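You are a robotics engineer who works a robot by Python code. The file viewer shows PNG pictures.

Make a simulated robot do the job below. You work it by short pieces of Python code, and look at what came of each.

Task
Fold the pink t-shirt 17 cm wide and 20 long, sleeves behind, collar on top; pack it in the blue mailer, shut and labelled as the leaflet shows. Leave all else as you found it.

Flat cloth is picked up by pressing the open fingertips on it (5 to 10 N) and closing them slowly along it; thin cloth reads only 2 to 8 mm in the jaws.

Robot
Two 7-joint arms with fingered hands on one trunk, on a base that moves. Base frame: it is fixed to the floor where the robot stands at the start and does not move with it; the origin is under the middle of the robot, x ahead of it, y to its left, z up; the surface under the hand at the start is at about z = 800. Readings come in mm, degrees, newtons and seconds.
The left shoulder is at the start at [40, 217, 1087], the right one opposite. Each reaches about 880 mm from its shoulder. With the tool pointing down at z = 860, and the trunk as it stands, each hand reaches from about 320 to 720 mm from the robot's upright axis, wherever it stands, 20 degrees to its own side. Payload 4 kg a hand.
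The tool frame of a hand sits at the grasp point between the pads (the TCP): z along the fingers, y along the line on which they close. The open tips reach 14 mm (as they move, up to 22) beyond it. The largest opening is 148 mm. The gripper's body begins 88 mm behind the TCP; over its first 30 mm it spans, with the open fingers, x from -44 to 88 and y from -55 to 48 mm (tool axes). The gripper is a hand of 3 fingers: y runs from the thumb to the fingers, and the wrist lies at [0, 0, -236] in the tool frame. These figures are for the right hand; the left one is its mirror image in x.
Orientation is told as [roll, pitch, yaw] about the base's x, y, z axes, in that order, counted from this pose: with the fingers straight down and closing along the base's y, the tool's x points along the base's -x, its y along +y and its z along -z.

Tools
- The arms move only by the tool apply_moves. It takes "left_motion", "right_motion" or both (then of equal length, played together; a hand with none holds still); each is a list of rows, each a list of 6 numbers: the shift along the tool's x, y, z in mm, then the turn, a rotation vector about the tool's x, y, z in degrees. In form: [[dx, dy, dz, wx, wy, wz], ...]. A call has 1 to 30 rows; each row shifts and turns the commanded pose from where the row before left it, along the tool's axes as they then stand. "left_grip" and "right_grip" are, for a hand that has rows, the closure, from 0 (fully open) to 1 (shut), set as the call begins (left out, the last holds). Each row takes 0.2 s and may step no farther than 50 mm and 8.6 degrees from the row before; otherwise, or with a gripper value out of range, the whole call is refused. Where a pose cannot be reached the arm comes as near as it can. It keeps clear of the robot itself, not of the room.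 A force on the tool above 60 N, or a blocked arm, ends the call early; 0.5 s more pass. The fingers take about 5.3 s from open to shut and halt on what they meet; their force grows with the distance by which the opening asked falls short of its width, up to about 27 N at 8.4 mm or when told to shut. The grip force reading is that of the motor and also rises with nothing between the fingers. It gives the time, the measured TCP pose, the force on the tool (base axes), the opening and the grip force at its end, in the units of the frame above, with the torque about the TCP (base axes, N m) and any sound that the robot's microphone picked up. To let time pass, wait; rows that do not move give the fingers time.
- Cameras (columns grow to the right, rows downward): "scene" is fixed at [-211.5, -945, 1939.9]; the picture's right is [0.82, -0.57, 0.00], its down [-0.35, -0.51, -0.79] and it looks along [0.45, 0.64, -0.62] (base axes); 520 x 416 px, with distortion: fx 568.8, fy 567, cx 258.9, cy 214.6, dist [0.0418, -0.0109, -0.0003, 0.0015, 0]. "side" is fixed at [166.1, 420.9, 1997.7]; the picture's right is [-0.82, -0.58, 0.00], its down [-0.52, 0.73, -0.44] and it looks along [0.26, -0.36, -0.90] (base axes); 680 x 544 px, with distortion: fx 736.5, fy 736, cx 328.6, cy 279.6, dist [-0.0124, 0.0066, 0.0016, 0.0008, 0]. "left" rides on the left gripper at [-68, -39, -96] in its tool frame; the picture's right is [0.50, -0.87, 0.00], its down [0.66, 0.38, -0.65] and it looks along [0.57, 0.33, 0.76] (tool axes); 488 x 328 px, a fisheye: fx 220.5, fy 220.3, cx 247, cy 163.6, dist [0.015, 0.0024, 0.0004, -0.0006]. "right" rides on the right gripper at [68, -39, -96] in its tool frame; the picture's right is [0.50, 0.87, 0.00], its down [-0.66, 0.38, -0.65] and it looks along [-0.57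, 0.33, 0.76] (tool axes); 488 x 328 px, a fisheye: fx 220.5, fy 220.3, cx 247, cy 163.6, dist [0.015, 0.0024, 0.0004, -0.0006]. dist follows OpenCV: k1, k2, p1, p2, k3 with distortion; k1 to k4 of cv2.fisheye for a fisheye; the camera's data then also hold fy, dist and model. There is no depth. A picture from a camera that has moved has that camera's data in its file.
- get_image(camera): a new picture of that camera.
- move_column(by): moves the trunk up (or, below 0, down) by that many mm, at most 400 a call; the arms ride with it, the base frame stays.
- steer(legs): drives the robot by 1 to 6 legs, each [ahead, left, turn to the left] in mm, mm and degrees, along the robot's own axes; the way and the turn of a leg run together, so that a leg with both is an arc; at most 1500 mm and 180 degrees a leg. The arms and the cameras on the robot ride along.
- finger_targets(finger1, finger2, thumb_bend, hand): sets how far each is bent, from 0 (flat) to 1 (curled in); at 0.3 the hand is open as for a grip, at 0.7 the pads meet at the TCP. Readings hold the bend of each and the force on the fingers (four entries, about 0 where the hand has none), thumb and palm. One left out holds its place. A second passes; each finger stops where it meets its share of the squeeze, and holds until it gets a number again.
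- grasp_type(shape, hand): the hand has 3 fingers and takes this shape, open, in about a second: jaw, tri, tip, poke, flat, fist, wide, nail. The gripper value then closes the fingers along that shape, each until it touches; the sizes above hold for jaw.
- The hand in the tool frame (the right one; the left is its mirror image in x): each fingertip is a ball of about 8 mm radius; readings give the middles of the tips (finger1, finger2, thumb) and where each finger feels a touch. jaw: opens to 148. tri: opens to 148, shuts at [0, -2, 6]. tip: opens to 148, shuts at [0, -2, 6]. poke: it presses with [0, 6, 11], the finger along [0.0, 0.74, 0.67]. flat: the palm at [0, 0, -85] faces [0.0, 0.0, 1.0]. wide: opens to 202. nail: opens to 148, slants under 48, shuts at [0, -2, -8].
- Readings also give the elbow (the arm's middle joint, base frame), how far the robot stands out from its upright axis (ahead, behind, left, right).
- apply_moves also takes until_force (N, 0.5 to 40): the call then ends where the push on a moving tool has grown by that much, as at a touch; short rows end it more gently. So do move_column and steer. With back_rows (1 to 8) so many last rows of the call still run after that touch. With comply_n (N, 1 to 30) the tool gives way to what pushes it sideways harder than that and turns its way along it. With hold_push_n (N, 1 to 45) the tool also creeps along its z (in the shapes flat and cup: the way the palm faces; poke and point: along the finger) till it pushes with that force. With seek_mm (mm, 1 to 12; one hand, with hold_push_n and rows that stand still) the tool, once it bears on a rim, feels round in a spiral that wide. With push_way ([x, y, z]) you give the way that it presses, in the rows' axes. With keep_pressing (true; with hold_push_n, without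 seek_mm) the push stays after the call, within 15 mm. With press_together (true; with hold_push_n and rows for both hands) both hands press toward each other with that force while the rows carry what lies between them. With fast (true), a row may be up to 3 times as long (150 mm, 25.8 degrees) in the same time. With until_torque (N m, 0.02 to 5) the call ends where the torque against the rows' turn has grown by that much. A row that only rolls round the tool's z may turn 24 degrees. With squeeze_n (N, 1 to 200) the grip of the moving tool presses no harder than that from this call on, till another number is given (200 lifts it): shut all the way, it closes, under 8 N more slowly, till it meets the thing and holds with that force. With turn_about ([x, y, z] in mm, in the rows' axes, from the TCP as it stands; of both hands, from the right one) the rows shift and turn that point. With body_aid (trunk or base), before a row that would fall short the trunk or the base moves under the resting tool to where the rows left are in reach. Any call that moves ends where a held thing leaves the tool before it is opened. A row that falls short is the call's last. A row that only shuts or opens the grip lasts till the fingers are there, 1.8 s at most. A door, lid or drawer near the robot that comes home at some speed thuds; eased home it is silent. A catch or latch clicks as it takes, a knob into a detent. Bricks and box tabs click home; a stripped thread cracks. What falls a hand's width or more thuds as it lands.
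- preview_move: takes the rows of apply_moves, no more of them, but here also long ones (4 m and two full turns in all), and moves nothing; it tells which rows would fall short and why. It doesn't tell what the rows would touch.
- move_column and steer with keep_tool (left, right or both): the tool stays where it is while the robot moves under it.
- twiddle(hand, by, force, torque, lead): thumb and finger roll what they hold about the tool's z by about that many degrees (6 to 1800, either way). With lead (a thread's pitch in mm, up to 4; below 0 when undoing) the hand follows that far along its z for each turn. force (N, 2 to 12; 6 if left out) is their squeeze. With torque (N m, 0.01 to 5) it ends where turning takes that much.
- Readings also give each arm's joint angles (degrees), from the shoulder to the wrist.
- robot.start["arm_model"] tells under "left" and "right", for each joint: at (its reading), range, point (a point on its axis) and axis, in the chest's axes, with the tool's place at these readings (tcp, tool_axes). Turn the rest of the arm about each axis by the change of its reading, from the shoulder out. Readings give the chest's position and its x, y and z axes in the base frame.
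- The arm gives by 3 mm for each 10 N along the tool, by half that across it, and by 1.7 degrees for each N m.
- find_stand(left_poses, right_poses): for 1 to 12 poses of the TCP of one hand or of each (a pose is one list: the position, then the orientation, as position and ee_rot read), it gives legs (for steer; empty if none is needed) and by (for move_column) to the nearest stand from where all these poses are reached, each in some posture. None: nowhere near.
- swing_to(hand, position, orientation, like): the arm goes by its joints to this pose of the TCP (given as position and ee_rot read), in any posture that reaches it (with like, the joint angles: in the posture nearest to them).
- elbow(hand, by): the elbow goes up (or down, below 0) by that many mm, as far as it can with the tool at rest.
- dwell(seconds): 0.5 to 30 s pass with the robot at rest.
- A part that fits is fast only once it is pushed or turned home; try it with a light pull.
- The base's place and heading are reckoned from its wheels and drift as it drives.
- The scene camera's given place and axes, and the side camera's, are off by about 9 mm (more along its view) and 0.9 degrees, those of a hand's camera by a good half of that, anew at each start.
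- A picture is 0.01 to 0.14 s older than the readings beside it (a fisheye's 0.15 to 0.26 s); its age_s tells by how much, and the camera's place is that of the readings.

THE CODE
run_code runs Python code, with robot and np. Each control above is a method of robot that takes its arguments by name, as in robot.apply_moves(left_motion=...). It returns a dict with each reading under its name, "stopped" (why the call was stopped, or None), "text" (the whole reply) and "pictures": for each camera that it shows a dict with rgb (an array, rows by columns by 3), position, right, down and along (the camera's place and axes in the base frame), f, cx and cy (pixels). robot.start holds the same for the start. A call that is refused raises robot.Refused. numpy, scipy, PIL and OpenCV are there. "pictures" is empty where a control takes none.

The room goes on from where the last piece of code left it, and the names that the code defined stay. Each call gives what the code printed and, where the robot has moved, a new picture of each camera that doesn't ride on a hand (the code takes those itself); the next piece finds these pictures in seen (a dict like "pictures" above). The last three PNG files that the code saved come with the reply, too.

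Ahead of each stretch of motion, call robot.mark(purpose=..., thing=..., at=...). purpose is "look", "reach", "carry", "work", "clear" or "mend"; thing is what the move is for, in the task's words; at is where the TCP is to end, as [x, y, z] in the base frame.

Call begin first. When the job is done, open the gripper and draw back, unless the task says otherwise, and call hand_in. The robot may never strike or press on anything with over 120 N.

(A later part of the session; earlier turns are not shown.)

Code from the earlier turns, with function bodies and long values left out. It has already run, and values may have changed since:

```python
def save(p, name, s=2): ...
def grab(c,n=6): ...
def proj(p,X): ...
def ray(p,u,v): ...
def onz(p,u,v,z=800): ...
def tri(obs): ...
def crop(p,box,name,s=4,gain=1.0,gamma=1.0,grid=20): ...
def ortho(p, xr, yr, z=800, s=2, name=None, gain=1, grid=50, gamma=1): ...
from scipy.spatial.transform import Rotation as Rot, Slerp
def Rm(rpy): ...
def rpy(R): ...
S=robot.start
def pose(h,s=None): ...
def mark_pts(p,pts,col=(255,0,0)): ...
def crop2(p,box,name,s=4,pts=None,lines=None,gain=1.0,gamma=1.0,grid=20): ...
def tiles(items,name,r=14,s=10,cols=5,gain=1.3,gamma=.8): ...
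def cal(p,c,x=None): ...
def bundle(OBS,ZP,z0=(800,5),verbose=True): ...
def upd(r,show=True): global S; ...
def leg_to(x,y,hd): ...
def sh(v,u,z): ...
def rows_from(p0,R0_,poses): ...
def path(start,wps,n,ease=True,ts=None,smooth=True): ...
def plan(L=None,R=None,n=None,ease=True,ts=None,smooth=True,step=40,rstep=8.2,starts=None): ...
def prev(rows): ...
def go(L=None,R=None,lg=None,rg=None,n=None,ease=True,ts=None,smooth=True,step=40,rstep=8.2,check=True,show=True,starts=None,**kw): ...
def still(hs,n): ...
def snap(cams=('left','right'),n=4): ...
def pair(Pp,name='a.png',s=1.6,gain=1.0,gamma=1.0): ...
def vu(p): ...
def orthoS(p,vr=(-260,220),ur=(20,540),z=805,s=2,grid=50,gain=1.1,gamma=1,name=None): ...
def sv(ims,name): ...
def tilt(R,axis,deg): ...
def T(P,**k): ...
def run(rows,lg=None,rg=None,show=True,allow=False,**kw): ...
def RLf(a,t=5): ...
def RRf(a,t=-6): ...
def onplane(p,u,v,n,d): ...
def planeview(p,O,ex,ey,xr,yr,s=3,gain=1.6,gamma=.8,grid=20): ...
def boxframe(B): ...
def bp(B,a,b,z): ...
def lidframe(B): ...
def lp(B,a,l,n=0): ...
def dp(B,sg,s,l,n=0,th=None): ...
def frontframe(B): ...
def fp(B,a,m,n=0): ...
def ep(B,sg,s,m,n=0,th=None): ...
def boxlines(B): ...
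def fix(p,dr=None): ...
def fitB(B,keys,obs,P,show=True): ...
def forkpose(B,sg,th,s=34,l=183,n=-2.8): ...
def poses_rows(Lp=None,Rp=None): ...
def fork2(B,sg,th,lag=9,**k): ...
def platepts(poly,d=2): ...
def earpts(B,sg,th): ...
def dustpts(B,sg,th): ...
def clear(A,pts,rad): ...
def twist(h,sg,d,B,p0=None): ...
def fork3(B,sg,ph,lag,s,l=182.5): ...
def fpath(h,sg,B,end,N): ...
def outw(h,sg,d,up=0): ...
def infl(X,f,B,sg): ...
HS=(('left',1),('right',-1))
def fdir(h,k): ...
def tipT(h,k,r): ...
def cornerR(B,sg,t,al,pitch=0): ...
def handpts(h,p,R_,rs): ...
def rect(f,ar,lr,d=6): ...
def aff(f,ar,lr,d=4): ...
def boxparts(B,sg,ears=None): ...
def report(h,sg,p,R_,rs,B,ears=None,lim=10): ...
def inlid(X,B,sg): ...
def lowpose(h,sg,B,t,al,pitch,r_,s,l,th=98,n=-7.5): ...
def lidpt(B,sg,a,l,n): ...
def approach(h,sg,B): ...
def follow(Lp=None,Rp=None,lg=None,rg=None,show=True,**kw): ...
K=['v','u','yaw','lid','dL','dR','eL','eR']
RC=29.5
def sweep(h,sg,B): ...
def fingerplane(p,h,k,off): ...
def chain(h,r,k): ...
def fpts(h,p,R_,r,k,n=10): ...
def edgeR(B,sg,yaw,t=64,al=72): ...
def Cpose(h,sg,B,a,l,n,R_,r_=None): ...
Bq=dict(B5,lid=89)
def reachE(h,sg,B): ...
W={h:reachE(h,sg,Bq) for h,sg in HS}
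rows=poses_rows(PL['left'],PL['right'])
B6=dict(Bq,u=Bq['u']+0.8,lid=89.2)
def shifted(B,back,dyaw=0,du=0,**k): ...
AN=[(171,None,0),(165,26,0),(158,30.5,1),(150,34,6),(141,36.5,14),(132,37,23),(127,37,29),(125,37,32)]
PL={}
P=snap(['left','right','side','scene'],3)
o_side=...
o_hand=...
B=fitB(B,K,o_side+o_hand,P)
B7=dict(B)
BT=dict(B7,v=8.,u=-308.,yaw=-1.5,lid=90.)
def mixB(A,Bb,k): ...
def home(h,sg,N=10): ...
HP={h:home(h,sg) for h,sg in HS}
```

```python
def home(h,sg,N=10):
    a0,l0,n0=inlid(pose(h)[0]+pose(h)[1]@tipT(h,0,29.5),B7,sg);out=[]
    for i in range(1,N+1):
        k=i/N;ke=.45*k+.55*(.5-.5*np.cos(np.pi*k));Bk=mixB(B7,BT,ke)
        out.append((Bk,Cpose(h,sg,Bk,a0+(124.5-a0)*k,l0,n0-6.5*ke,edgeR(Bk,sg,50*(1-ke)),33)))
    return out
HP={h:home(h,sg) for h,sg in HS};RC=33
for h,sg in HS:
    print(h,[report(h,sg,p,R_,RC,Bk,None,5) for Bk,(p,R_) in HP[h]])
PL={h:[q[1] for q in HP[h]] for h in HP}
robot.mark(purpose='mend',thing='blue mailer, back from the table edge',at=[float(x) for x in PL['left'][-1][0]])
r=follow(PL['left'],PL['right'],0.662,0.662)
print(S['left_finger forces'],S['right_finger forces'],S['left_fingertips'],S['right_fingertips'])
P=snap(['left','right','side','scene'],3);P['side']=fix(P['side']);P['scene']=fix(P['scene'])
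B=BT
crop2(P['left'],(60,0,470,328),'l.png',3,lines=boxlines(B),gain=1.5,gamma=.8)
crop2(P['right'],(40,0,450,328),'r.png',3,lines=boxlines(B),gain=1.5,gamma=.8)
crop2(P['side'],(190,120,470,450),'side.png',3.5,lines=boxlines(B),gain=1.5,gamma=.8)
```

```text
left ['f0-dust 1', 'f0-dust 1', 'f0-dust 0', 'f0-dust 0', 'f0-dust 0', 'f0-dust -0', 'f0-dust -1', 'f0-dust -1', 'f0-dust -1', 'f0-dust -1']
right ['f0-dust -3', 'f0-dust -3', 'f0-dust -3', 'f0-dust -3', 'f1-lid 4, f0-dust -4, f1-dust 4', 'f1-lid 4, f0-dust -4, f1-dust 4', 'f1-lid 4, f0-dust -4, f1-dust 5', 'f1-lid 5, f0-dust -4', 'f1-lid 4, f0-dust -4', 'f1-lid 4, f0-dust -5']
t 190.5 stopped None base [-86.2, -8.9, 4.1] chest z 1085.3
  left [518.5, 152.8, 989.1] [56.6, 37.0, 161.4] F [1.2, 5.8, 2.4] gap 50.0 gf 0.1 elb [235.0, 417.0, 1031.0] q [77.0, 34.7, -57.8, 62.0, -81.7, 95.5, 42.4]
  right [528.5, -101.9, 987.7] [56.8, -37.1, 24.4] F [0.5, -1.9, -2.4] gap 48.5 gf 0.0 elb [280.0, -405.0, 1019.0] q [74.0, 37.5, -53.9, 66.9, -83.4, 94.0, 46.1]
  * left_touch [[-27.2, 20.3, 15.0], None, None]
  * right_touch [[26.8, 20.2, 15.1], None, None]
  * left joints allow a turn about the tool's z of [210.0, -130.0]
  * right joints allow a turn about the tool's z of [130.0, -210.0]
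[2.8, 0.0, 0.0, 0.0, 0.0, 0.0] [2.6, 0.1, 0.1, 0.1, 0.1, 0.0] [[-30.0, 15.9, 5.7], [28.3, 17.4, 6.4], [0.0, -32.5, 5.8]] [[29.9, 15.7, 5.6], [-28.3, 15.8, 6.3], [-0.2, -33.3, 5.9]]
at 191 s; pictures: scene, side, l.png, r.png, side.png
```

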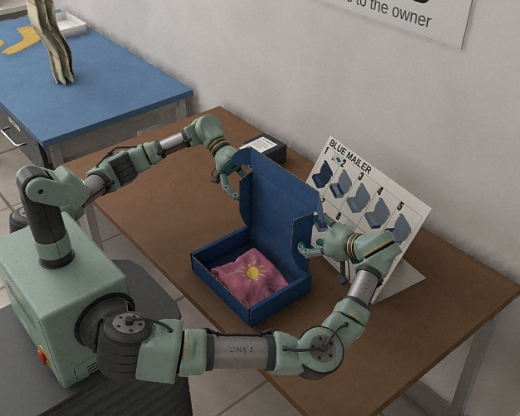

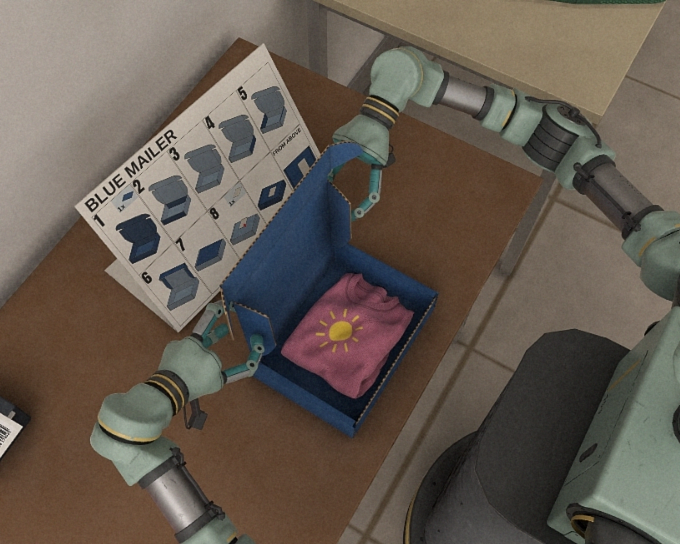

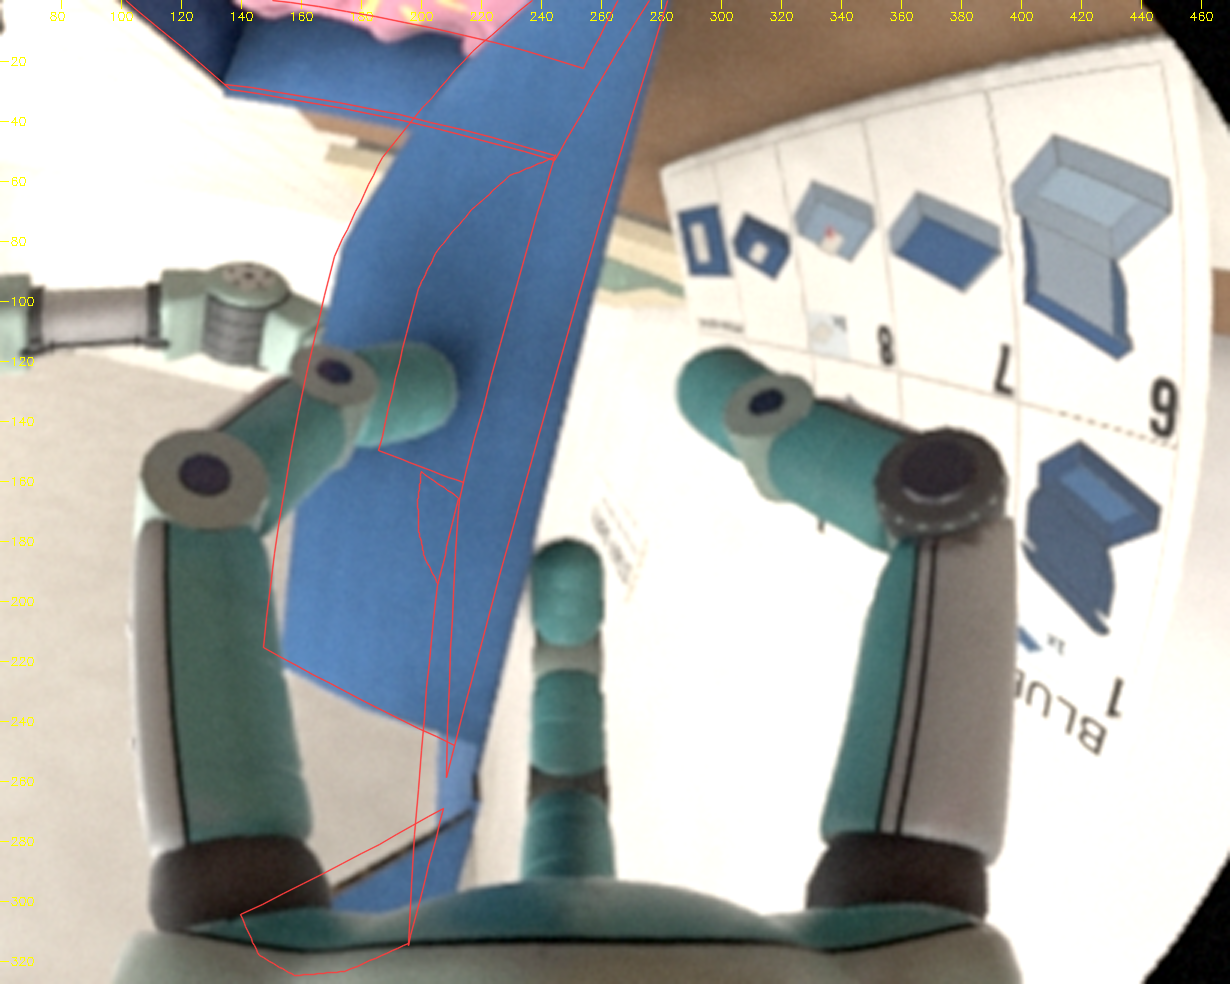

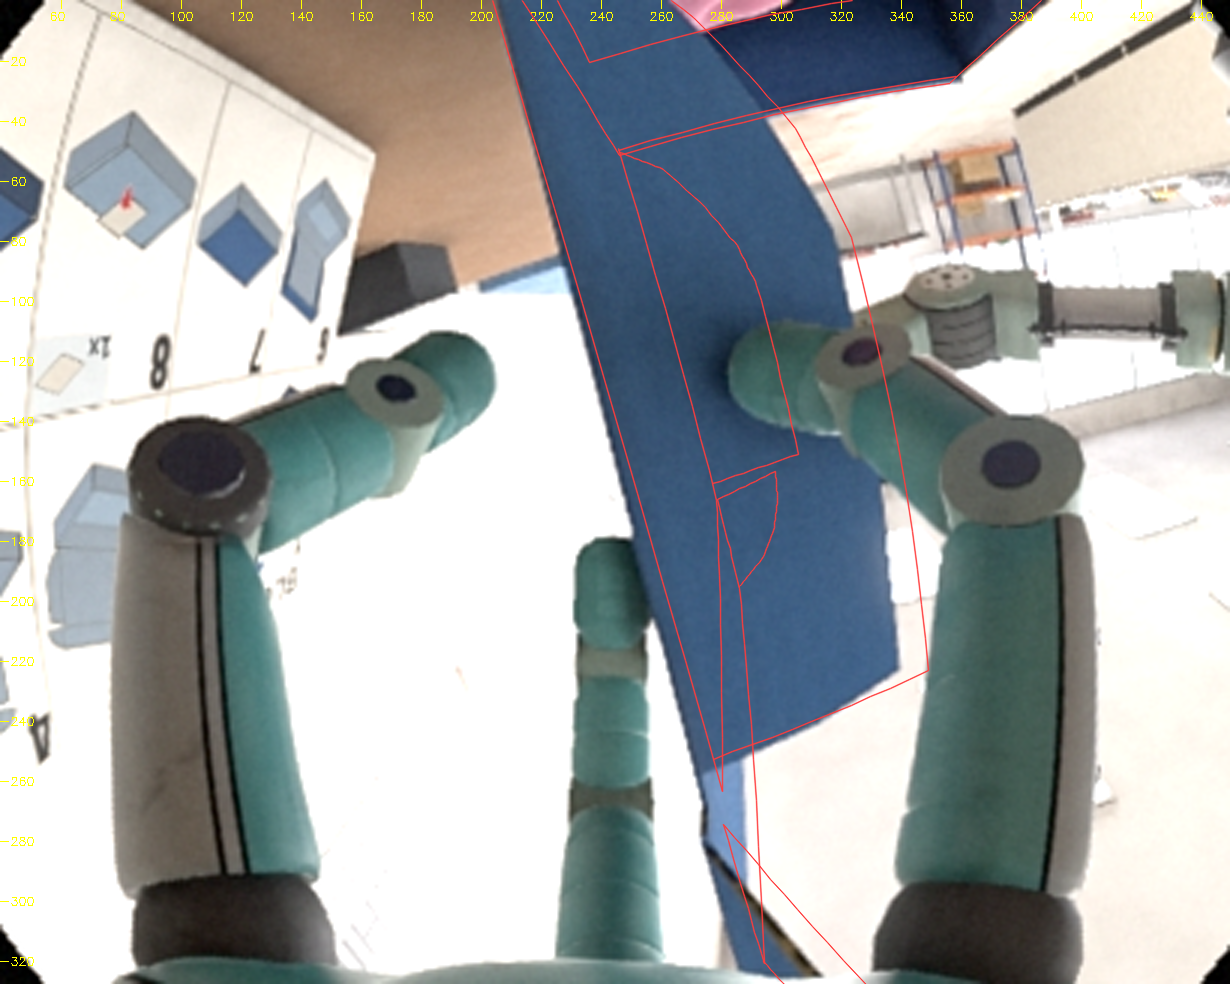

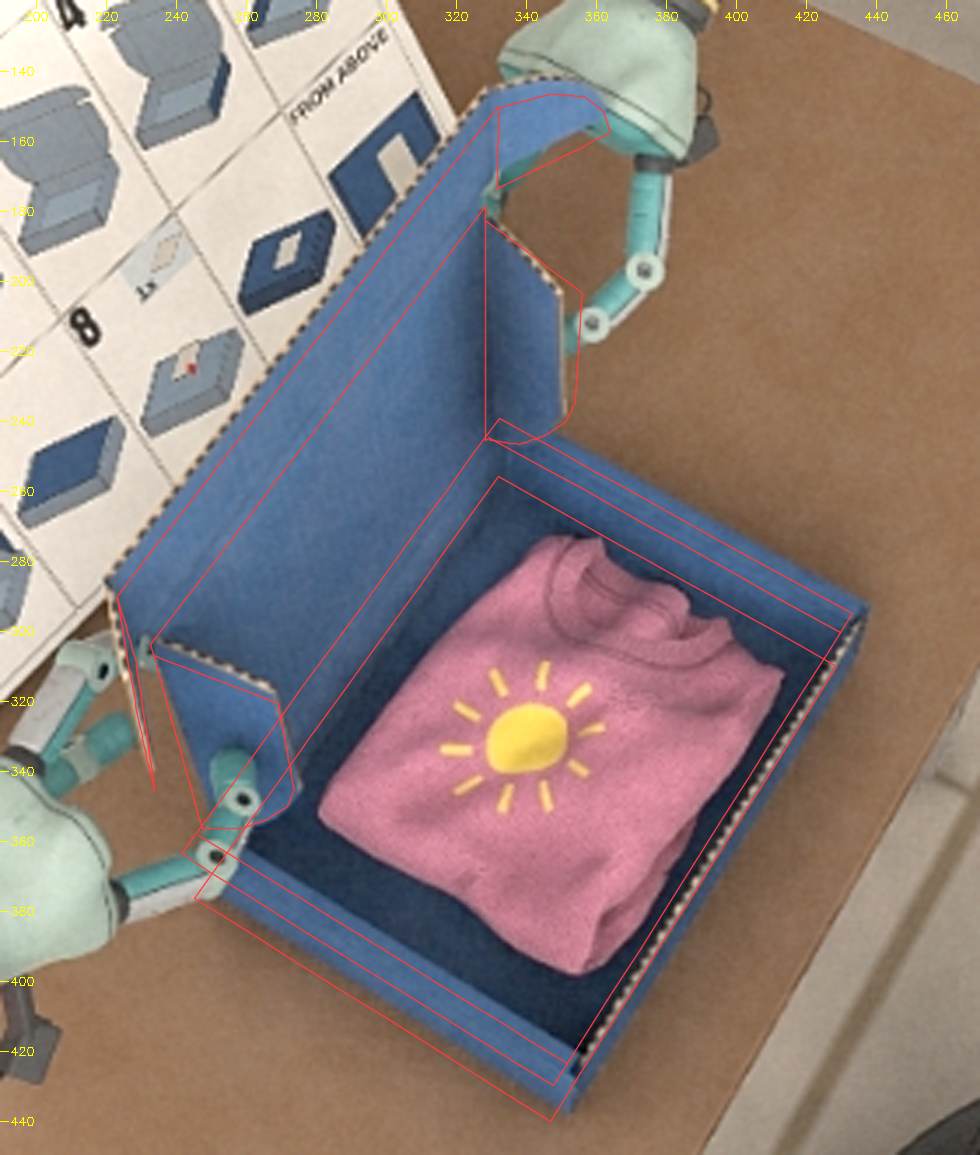

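```python
o_side=[('side',lambda b:bp(b,138,b['D'],0),(352.6,437.7)),('side',lambda b:bp(b,-138,b['D'],b['H']),(438,293.1)),
('side',lambda b:fp(b,132.5,61),(220.3,285.7)),('side',lambda b:fp(b,-132.5,61),(327.7,145.4)),('side',lambda b:ep(b,-1,56.5,4.5),(361.1,154)),('side',lambda b:ep(b,1,56.5,4.5),(233.7,340.3)),
('side',lambda b:dp(b,-1,52.5,189.5),(350,202.6)),('side',lambda b:dp(b,1,52.5,189.5),(267.7,316)),('side',lambda b:dp(b,1,0,197.5),(234.9,304))]
o_hand=[('left',lambda b:fp(b,132.5,2),(218,268)),('left',lambda b:dp(b,1,52.5,189.5),(154,222)),('left',lambda b:bp(b,-138,202,62.5),(134.5,31.5)),('right',lambda b:dp(b,-1,52.5,189.5),(339.5,222)),('right',lambda b:fp(b,-132.5,2),(274.5,279)),('right',lambda b:bp(b,138,202,62.5),(359,28.5))]
B=fitB(BT,K,o_side+o_hand,P);B8=dict(B)
for h,sg in HS: print(h,[inlid(pose(h)[0]+pose(h)[1]@np.array(t),B,sg).tolist() for t in S[h+'_fingertips']])
def lidc(X,B,sg):
    O,ea,el,en=lidframe(B);return np.array([(X-O)@ea*sg,(X-O)@el,(X-O)@en])
def lower(h,sg,B,phs):
    a0,l0,n0=lidc(pose(h)[0]+pose(h)[1]@tipT(h,0,RC),B,sg);out=[]
    for ph in phs:
        k=(B['lid']-ph)/(B['lid']-phs[-1]);Bk=dict(B,lid=ph)
        R_=cornerR(B,sg,64-16*k,72+8*k)
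        out.append((Bk,Cpose(h,sg,Bk,a0+(126.5-a0)*k,l0-5*min(1,2*k),n0-1.5*k,R_)))
    return out
PHS=[88,82,75,67,59,51,43,36,30,26,24]
HP={h:lower(h,sg,B8,PHS) for h,sg in HS}
for h,sg in HS:
    for Bk,(p,R_) in HP[h]: print(h,Bk['lid'],[inlid(p+R_@tipT(h,k,RC),Bk,sg).tolist() for k in range(3)],report(h,sg,p,R_,RC,Bk,None,10))
print(prev(poses_rows([q[1] for q in HP['left']],[q[1] for q in HP['right']])))
```

```text
{'v': np.float64(2.2), 'u': np.float64(-311.7), 'yaw': np.float64(-1.7), 'lid': np.float64(93.1), 'dL': np.float64(100.4), 'dR': np.float64(106.3), 'eL': np.float64(46.6), 'eR': np.float64(27.2)} res [[-2.1, 2.2], [-0.9, 2.1], [-1.2, -1.3], [0.7, 0.3], [0.9, -0.7], [-0.1, -0.3], [0.2, 0.9], [-0.9, 1.7], [-2.8, -1.0], [-2.3, -1.6], [-1.2, -3.2], [-0.3, -1.9], [-0.9, 1.5], [-1.5, 0.2], [0.2, -2.2]]
left [[130.0, 115.0, 29.0], [112.0, 153.0, -11.0], [137.0, 104.0, -26.0]]
right [[122.0, 113.0, 30.0], [104.0, 151.0, -11.0], [129.0, 102.0, -26.0]]
left 88 [[129.0, 115.0, 28.0], [111.0, 148.0, -15.0], [136.0, 98.0, -26.0]] f1-lid 6, f0-dust 2, f1-dust 9
left 82 [[128.0, 114.0, 28.0], [110.0, 143.0, -18.0], [136.0, 93.0, -24.0]] f1-lid 9, f0-dust 2
left 75 [[128.0, 113.0, 28.0], [108.0, 136.0, -21.0], [136.0, 86.0, -22.0]] f0-dust 1
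left 67 [[128.0, 112.0, 28.0], [106.0, 128.0, -23.0], [136.0, 79.0, -18.0]] f0-dust 1
left 59 [[128.0, 111.0, 28.0], [105.0, 120.0, -24.0], [135.0, 73.0, -14.0]] f2-lid 10, f0-dust 1, f2-dust 10
left 51 [[127.0, 111.0, 27.0], [103.0, 113.0, -24.0], [135.0, 68.0, -9.0]] f2-lid 6, f0-dust 0, f2-dust 7
left 43 [[127.0, 111.0, 27.0], [101.0, 106.0, -23.0], [134.0, 64.0, -4.0]] f2-lid 3, f0-dust 0, f2-dust 3
left 36 [[127.0, 111.0, 27.0], [100.0, 100.0, -22.0], [134.0, 61.0, 1.0]] f2-lid 2, f0-dust -0, f2-dust 3
left 30 [[127.0, 111.0, 27.0], [98.0, 95.0, -20.0], [134.0, 58.0, 6.0]] f2-lid 3, f0-dust -0, f2-dust 3
left 26 [[127.0, 111.0, 27.0], [98.0, 92.0, -19.0], [133.0, 57.0, 9.0]] f1-lid 10, f2-lid 5, f0-dust -0, f2-dust 3, f2-wall 9
left 24 [[126.0, 111.0, 27.0], [97.0, 91.0, -18.0], [133.0, 57.0, 11.0]] f1-lid 9, f2-lid 6, f0-dust -0, f2-dust 3, f2-wall 6
right 88 [[122.0, 114.0, 29.0], [104.0, 147.0, -14.0], [130.0, 97.0, -25.0]] f1-lid 5, f0-dust -2
right 82 [[122.0, 113.0, 29.0], [103.0, 141.0, -17.0], [130.0, 91.0, -23.0]] f1-lid 8, f0-dust -2
right 75 [[123.0, 112.0, 29.0], [103.0, 135.0, -20.0], [131.0, 85.0, -21.0]] f0-dust -1
right 67 [[123.0, 111.0, 29.0], [102.0, 127.0, -22.0], [131.0, 78.0, -17.0]] f2-lid 10, f0-dust -1
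right 59 [[124.0, 110.0, 29.0], [101.0, 118.0, -23.0], [132.0, 71.0, -13.0]] f2-lid 7, f0-dust 0, f2-dust 7
right 51 [[124.0, 110.0, 29.0], [100.0, 111.0, -23.0], [132.0, 66.0, -8.0]] f2-lid 3, f0-dust 1, f2-dust 3
right 43 [[125.0, 110.0, 28.0], [99.0, 104.0, -22.0], [132.0, 62.0, -3.0]] f2-lid 1, f0-dust 1, f2-dust 1
right 36 [[126.0, 110.0, 28.0], [98.0, 99.0, -21.0], [133.0, 59.0, 2.0]] f2-lid 1, f0-dust 2, f2-dust 2
right 30 [[126.0, 110.0, 28.0], [98.0, 94.0, -19.0], [133.0, 57.0, 7.0]] f2-lid 3, f0-dust 2, f2-dust 3
right 26 [[126.0, 110.0, 28.0], [97.0, 91.0, -18.0], [133.0, 56.0, 10.0]] f1-lid 9, f2-lid 5, f0-dust 2, f2-dust 4, f2-wall 8
right 24 [[126.0, 110.0, 28.0], [97.0, 89.0, -17.0], [133.0, 55.0, 12.0]] f1-lid 8, f2-lid 7, f0-dust 2, f2-dust 4, f2-wall 4
every row is in reach
left fingertips at the last pose, as now bent (base frame): [[397.0, 142.0, 883.0], [434.0, 113.0, 917.0], [452.0, 150.0, 876.0]]
right fingertips at the last pose, as now bent (base frame): [[408.0, -109.0, 882.0], [443.0, -78.0, 914.0], [464.0, -113.0, 875.0]]
at 191 s; pictures: scene, side
```

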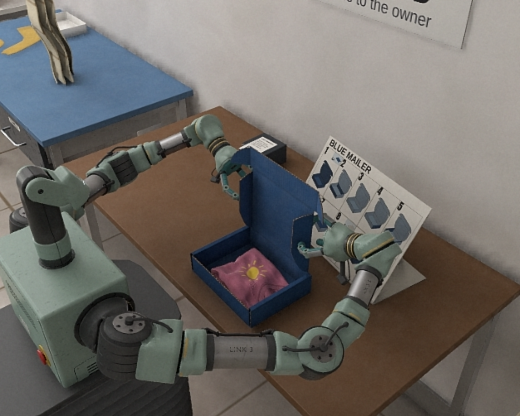

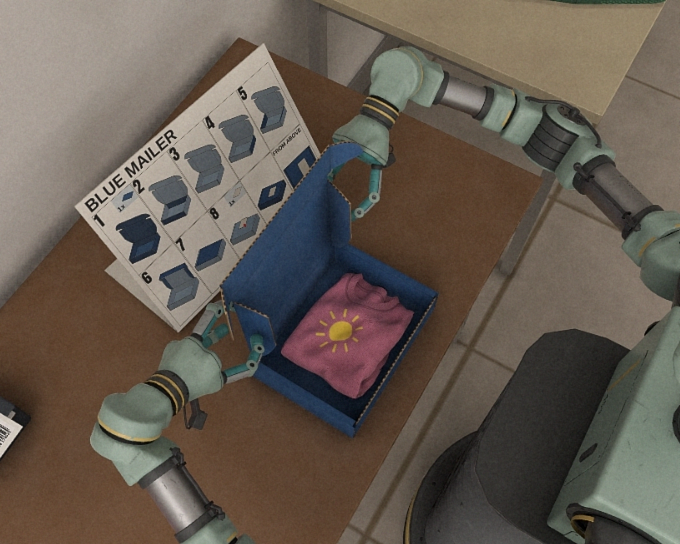

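```python
C0={h:lidc(pose(h)[0]+pose(h)[1]@tipT(h,0,RC),B8,sg) for h,sg in HS}
def lowq(h,sg,B,ph):
    a0,l0,n0=C0[h];k=(93-ph)/(93-24);Bk=dict(B,lid=ph)
    return Cpose(h,sg,Bk,a0+0.5*k,l0-6*min(1,3*k),n0-1.5*k,cornerR(B,sg,64-18*k,72+6*k))
PL={h:[lowq(h,sg,B8,ph) for ph in(89,84,78,71,64)] for h,sg in HS}
robot.mark(purpose='work',thing='lid of the blue mailer',at=[float(x) for x in PL['left'][-1][0]])
r=follow(PL['left'],PL['right'])
print(S['left_finger forces'],S['right_finger forces'],S['left_fingertips'],S['right_fingertips'])
P=snap(['left','right','side','scene'],3);P['side']=fix(P['side']);P['scene']=fix(P['scene'])
B=dict(B8,lid=64)
crop2(P['left'],(60,0,470,328),'l.png',3,lines=boxlines(B),gain=1.5,gamma=.8)
crop2(P['right'],(40,0,450,328),'r.png',3,lines=boxlines(B),gain=1.5,gamma=.8)
crop2(P['side'],(190,120,470,450),'side.png',3.5,lines=boxlines(B),gain=1.5,gamma=.8)
```

```text
t 192.3 stopped None base [-86.2, -8.9, 4.1] chest z 1085.4
  left [466.8, 148.0, 959.9] [47.5, 35.7, 154.2] F [3.2, 5.1, 4.3] gap 50.7 gf 0.0 elb [206.0, 451.0, 1018.0] q [73.4, 41.5, -58.7, 80.6, -85.1, 89.4, 51.9]
  right [478.0, -101.4, 958.8] [47.2, -35.6, 30.7] F [1.7, -1.3, 0.5] gap 48.8 gf 0.2 elb [255.0, -439.0, 1009.0] q [70.5, 43.9, -55.0, 85.3, -87.7, 87.6, 57.1]
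  * left_touch [[-27.2, 21.9, 15.6], [24.2, 20.1, 6.9], None]
  * right_touch [[26.3, 21.5, 14.4], [-24.4, 19.4, 6.7], None]
  * left joints allow a turn about the tool's z of [220.0, -120.0]
  * right joints allow a turn about the tool's z of [110.0, -220.0]
[1.8, 0.6, 0.0, 0.0, 0.0, 0.1] [1.9, 1.3, 0.0, 0.0, 0.0, 0.1] [[-29.0, 18.2, 5.8], [29.6, 17.0, 5.4], [0.0, -32.5, 5.8]] [[29.1, 18.5, 5.9], [-29.9, 16.3, 5.6], [-0.2, -33.3, 5.9]]
at 192 s; pictures: scene, side, l.png, r.png, side.png
```

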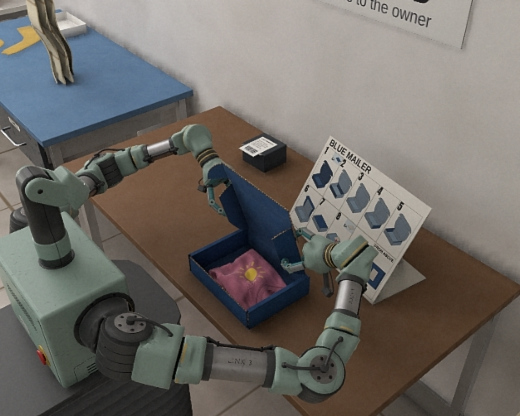

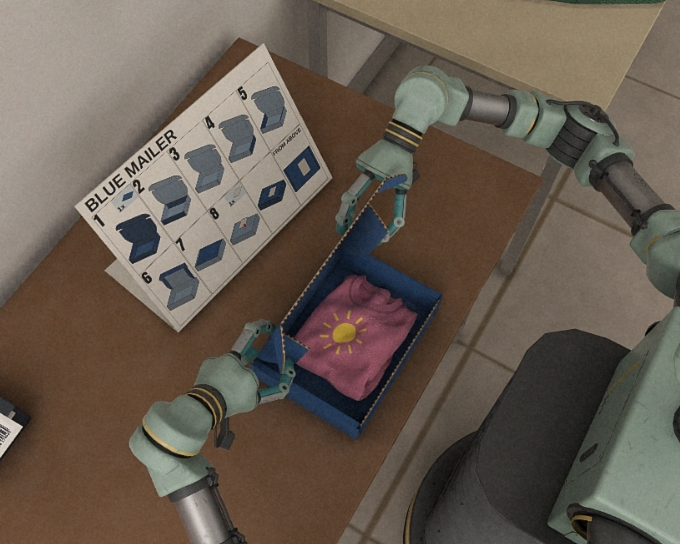

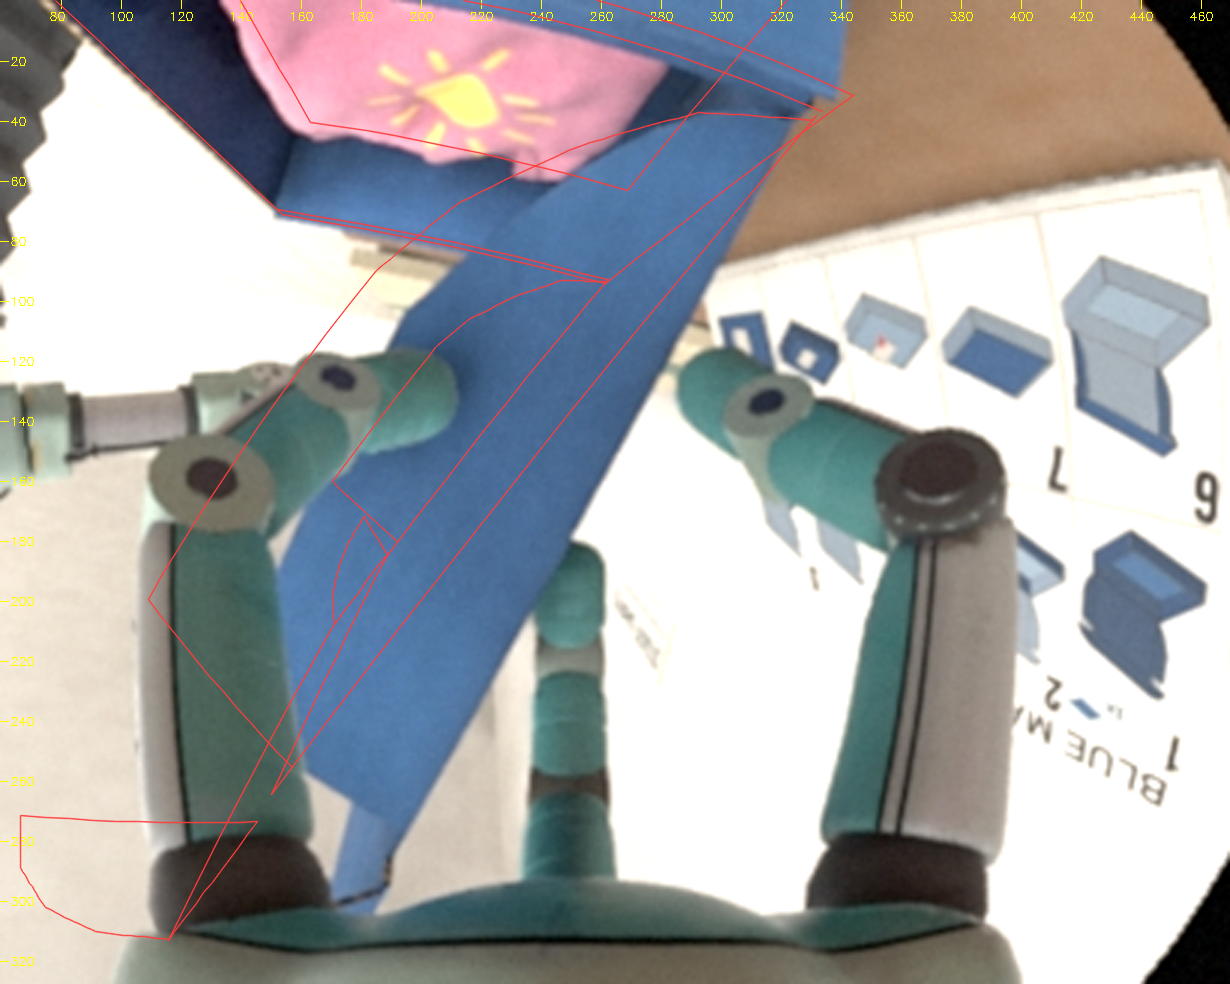

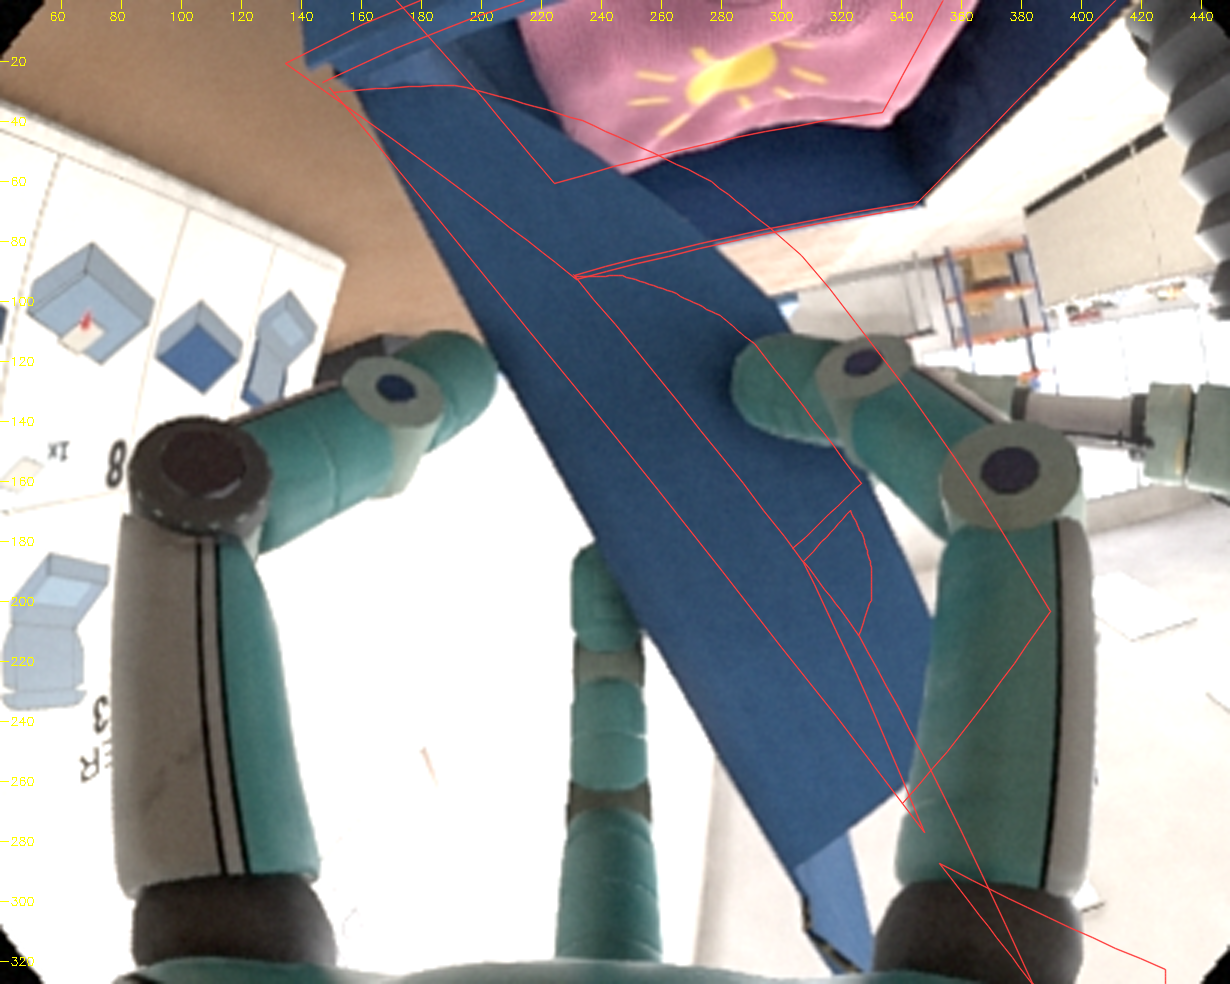

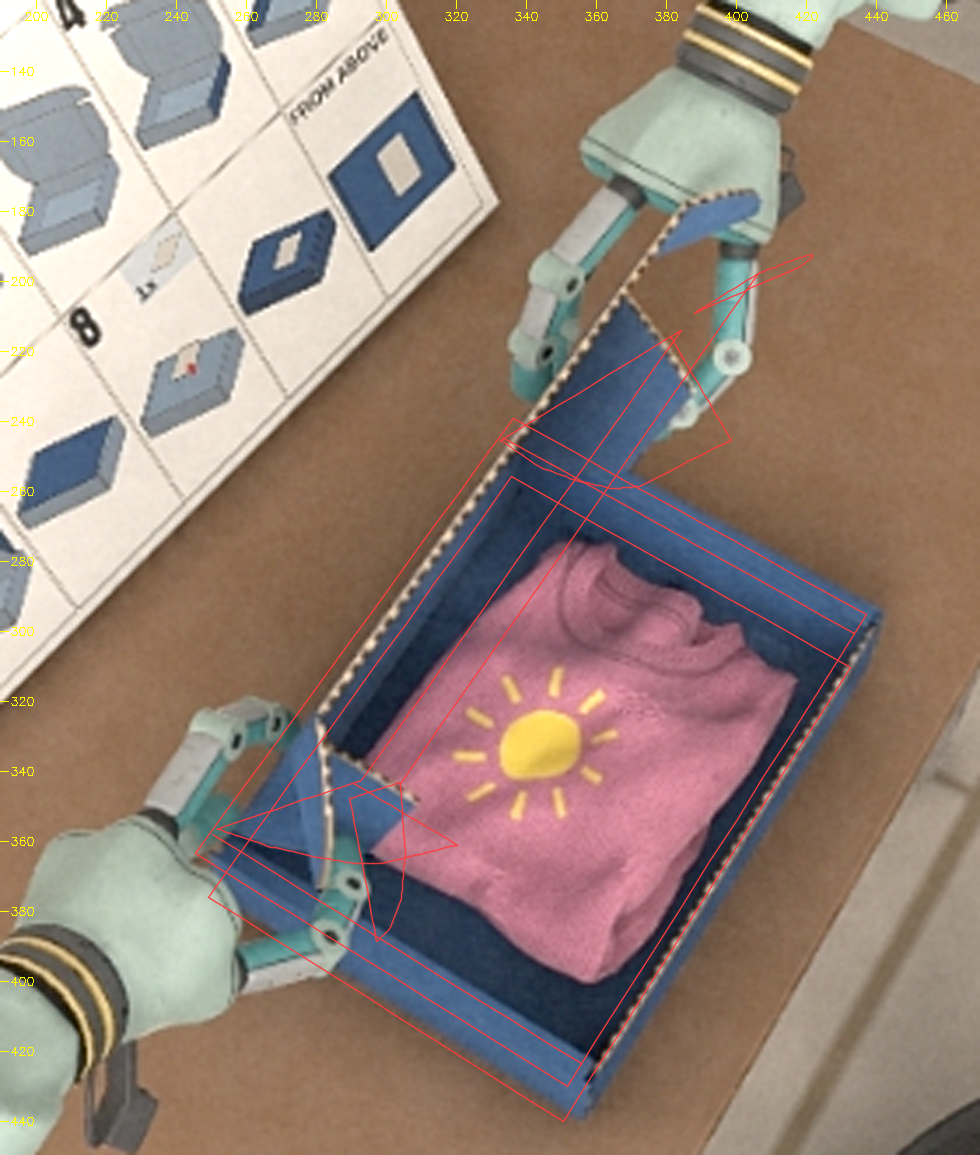

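```python
o_side=[('side',lambda b:bp(b,138,b['D'],0),(356.6,439.4)),('side',lambda b:bp(b,-138,b['D'],b['H']),(441.7,295.1)),
('side',lambda b:fp(b,132.5,61),(280.6,324.9)),('side',lambda b:fp(b,-132.5,61),(384.9,178.9)),('side',lambda b:ep(b,-1,56.5,4.5),(406.6,180.3)),('side',lambda b:ep(b,1,56.5,4.5),(282.3,373.1)),
('side',lambda b:dp(b,-1,52.5,189.5),(388.3,231.4)),('side',lambda b:dp(b,1,52.5,189.5),(309.4,348.3))]
o_hand=[('left',lambda b:fp(b,132.5,2),(188.5,295)),('left',lambda b:bp(b,138,-1.5,62.5),(338,32)),('left',lambda b:bp(b,-138,202,62.5),(151.5,71.5)),('right',lambda b:bp(b,-138,-1.5,62.5),(141.5,21.5)),('right',lambda b:fp(b,-132.5,2),(308,311)),('right',lambda b:bp(b,138,202,62.5),(347.5,68))]
B=fitB(dict(B8,lid=72),K,o_side+o_hand,P);B9=dict(B)
for h,sg in HS: print(h,[inlid(pose(h)[0]+pose(h)[1]@np.array(t),B,sg).tolist() for t in S[h+'_fingertips']],[np.round(lidc(pose(h)[0]+pose(h)[1]@np.array(t),B,sg),1) for t in S[h+'_touch'][:2]])
C0={h:lidc(pose(h)[0]+pose(h)[1]@tipT(h,0,RC),B9,sg) for h,sg in HS};print(C0)
k0=(93-64)/69;T0,AL0=64-18*k0,72+6*k0
def pushq(h,sg,B,ph,t,al,yaw,aC=None,lC=None,aA=None,lA=None,nA=-8.3):
    Bk=dict(B,lid=ph);R_=edgeR(B,sg,yaw,t,al);O,ea,el,en=lidframe(Bk)
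    d=R_@(tipT(h,1,RC)-tipT(h,0,RC))
    if aA is None: aA=aC+d@ea*sg;lA=lC+d@el
    return lp(Bk,sg*aA,lA,nA)-R_@tipT(h,1,RC),R_
def close1(h,sg,B,phs):
    out=[]
    for ph in phs:
        k=(B['lid']-ph)/(B['lid']-phs[-1])
        out.append((dict(B,lid=ph),pushq(h,sg,B,ph,T0+(37-T0)*k,AL0+(87-AL0)*k,8*k,C0[h][0]+1.0*k,C0[h][1]-1*k)))
    return out
PHS=[67,60,53,46,39,33,28,24]
HP={h:close1(h,sg,B9,PHS) for h,sg in HS}
for h,sg in HS:
    for Bk,(p,R_) in HP[h]: print(h,Bk['lid'],[inlid(p+R_@tipT(h,k,RC),Bk,sg).tolist() for k in range(3)],report(h,sg,p,R_,RC,Bk,None,10))
print(prev(poses_rows([q[1] for q in HP['left']],[q[1] for q in HP['right']])))
```

```text
{'v': np.float64(-2.1), 'u': np.float64(-312.4), 'yaw': np.float64(-1.6), 'lid': np.float64(73.8), 'dL': np.float64(100.5), 'dR': np.float64(104.1), 'eL': np.float64(49.1), 'eR': np.float64(29.0)} res [[-3.4, 1.4], [-2.1, 0.8], [-1.3, -2.3], [-0.9, -0.5], [-2.9, 1.5], [-0.1, -0.4], [-0.7, -0.8], [-2.5, -1.1], [-4.2, -0.7], [-0.3, -3.0], [0.3, -0.6], [-2.2, -4.3], [0.8, 0.4], [-1.3, 0.1]]
left [[129.0, 104.0, 43.0], [107.0, 125.0, -7.0], [138.0, 76.0, -7.0]] [array([118.6, 102.5,  45.2]), array([106.8, 124.2,  -0.7])]
right [[119.0, 103.0, 44.0], [97.0, 123.0, -7.0], [128.0, 74.0, -7.0]] [array([109.4, 102. ,  44.3]), array([ 97.3, 122.7,  -1. ])]
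{'left': array([129.30591375, 102.84472212,  42.17824934]), 'right': array([119.31170706, 101.76946363,  42.48304012])}
left 67 [[129.0, 103.0, 42.0], [106.0, 118.0, -8.0], [139.0, 71.0, -5.0]] f1-lid -1, f2-lid 7, f0-dust 5, f1-dust 10, f2-dust 8
left 60 [[130.0, 103.0, 42.0], [104.0, 112.0, -8.0], [139.0, 67.0, -1.0]] f1-lid -0, f2-lid 7, f0-dust 5, f2-dust 8
left 53 [[130.0, 102.0, 42.0], [103.0, 105.0, -8.0], [140.0, 63.0, 2.0]] f1-lid -1, f2-lid 8, f0-dust 5, f2-dust 8
left 46 [[130.0, 102.0, 41.0], [101.0, 99.0, -8.0], [140.0, 59.0, 5.0]] f1-lid -0, f2-lid 9, f0-dust 5, f2-dust 9
left 39 [[130.0, 102.0, 39.0], [100.0, 93.0, -8.0], [140.0, 56.0, 8.0]] f1-lid -1, f0-dust 5, f2-dust 10
left 33 [[130.0, 102.0, 37.0], [99.0, 88.0, -8.0], [141.0, 53.0, 9.0]] f1-lid -1, f0-dust 5
left 28 [[130.0, 102.0, 35.0], [98.0, 84.0, -8.0], [141.0, 51.0, 11.0]] f1-lid -0, f0-dust 5, f0-wall 9, f2-wall 7
left 24 [[130.0, 102.0, 33.0], [97.0, 81.0, -8.0], [141.0, 50.0, 12.0]] f1-lid -0, f0-dust 4, f0-wall 4, f2-wall 3
right 67 [[119.0, 102.0, 42.0], [96.0, 117.0, -8.0], [129.0, 70.0, -5.0]] f1-lid -1, f2-lid -1, f0-dust -2, f2-dust -0
right 60 [[120.0, 101.0, 42.0], [94.0, 110.0, -8.0], [129.0, 66.0, -1.0]] f1-lid -1, f2-lid -3, f0-dust -2, f2-dust -2
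right 53 [[120.0, 101.0, 42.0], [93.0, 104.0, -8.0], [130.0, 62.0, 2.0]] f1-lid -0, f2-lid -2, f0-dust -2, f2-dust -2
right 46 [[120.0, 101.0, 41.0], [91.0, 98.0, -8.0], [130.0, 58.0, 5.0]] f1-lid -1, f2-lid -0, f0-dust -2, f2-dust -1
right 39 [[120.0, 101.0, 39.0], [90.0, 92.0, -8.0], [130.0, 55.0, 8.0]] f1-lid -0, f2-lid 2, f0-dust -2, f2-dust 0
right 33 [[120.0, 101.0, 37.0], [89.0, 87.0, -8.0], [131.0, 52.0, 9.0]] f1-lid -1, f2-lid 3, f0-dust -3, f2-dust 1
right 28 [[120.0, 101.0, 35.0], [88.0, 83.0, -8.0], [131.0, 50.0, 11.0]] f1-lid -1, f2-lid 4, f0-dust -3, f2-dust 1, f2-wall 6
right 24 [[120.0, 101.0, 33.0], [87.0, 79.0, -8.0], [131.0, 49.0, 12.0]] f1-lid -1, f2-lid 5, f0-dust -4, f2-dust 1, f0-wall 5, f2-wall 2
every row is in reach
left fingertips at the last pose, as now bent (base frame): [[397.0, 144.0, 874.0], [436.0, 112.0, 904.0], [454.0, 158.0, 873.0]]
right fingertips at the last pose, as now bent (base frame): [[408.0, -104.0, 874.0], [446.0, -69.0, 903.0], [466.0, -112.0, 872.0]]
at 192 s; pictures: scene, side
```

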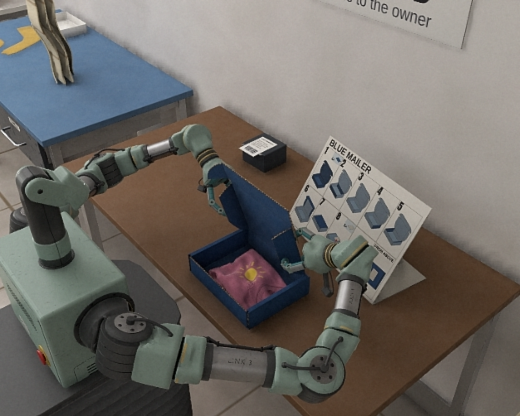

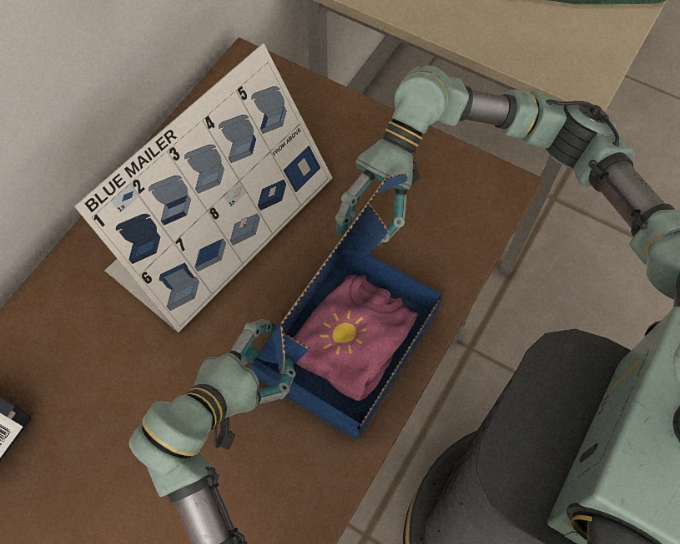

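```python
def close1(h,sg,B,phs):
    out=[]
    for ph in phs:
        k=(B['lid']-ph)/(B['lid']-phs[-1])
        out.append((dict(B,lid=ph),pushq(h,sg,B,ph,T0+(36-T0)*k,AL0+(87-AL0)*k,9*min(1,2.2*k),C0[h][0]+(3 if sg<0 else -0.5)*min(1,2*k),C0[h][1]+1*k,nA=-7.6)))
    return out
PHS=[68,61,54,47,40,34,29,25]
HP={h:close1(h,sg,B9,PHS) for h,sg in HS}
for h,sg in HS: print(h,[report(h,sg,p,R_,RC,Bk,None,6) for Bk,(p,R_) in HP[h]])
PL={h:[q[1] for q in HP[h]] for h in HP}
robot.mark(purpose='work',thing='lid of the blue mailer',at=[float(x) for x in PL['left'][-1][0]])
r=follow(PL['left'],PL['right'],until_force=10)
print(S['left_finger forces'],S['right_finger forces'],S['left_fingertips'],S['right_fingertips'])
P=snap(['left','right','side','scene'],3);P['side']=fix(P['side']);P['scene']=fix(P['scene'])
B=dict(B9,lid=25)
crop2(P['left'],(60,0,470,328),'l.png',3,lines=boxlines(B),gain=1.5,gamma=.8)
crop2(P['right'],(40,0,450,328),'r.png',3,lines=boxlines(B),gain=1.5,gamma=.8)
crop2(P['side'],(210,180,490,480),'side.png',3.5,lines=boxlines(B),gain=1.5,gamma=.8)
```

```text
left ['f1-lid -1, f0-dust 5', 'f1-lid -1, f0-dust 5', 'f1-lid -1, f0-dust 5', 'f1-lid -1, f0-dust 5', 'f1-lid -1, f0-dust 4', 'f1-lid -1, f0-dust 4', 'f1-lid -1, f0-dust 3', 'f1-lid -1, f0-dust 3, f2-wall 5']
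right ['f1-lid -1, f2-lid -0, f0-dust -1, f2-dust 0', 'f1-lid -1, f2-lid 2, f0-dust -0, f2-dust 2', 'f1-lid -1, f2-lid 5, f0-dust 1, f2-dust 5', 'f1-lid -1, f0-dust 1', 'f1-lid -1, f0-dust 0', 'f1-lid -1, f0-dust -0, f2-dust 5', 'f1-lid -1, f0-dust -1, f2-dust 5', 'f1-lid -1, f0-dust -1, f2-dust 4, f2-wall 4']
t 196.3 stopped None base [-86.2, -8.9, 4.1] chest z 1085.4
  left [425.9, 142.0, 891.0] [21.5, 29.6, 140.1] F [0.2, 4.8, 4.5] gap 49.6 gf 0.0 elb [195.0, 465.0, 1027.0] q [75.6, 44.8, -68.6, 101.0, -105.0, 84.3, 68.3]
  right [437.9, -102.9, 891.5] [21.3, -29.8, 44.9] F [0.7, -2.6, 4.4] gap 48.8 gf 0.0 elb [247.0, -453.0, 1020.0] q [73.1, 47.0, -65.3, 104.1, -107.8, 85.0, 71.6]
  * left_touch [[-28.9, 20.4, 15.7], [26.1, 21.9, 14.8], None]
  * right_touch [[28.0, 19.9, 15.7], [-24.9, 21.1, 15.1], [5.6, -35.1, 15.4]]
  * left joints allow a turn about the tool's z of [240.0, -140.0]
  * right joints allow a turn about the tool's z of [130.0, -240.0]
[2.8, 2.9, 0.0, 0.0, 0.0, 0.1] [2.7, 4.0, 0.0, 0.0, 2.2, 0.1] [[-29.7, 17.4, 7.0], [29.0, 17.2, 5.7], [0.0, -32.5, 5.8]] [[29.5, 16.0, 5.7], [-27.7, 17.0, 5.1], [0.2, -32.4, 6.0]]
at 196 s; pictures: scene, side, l.png, r.png, side.png
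```

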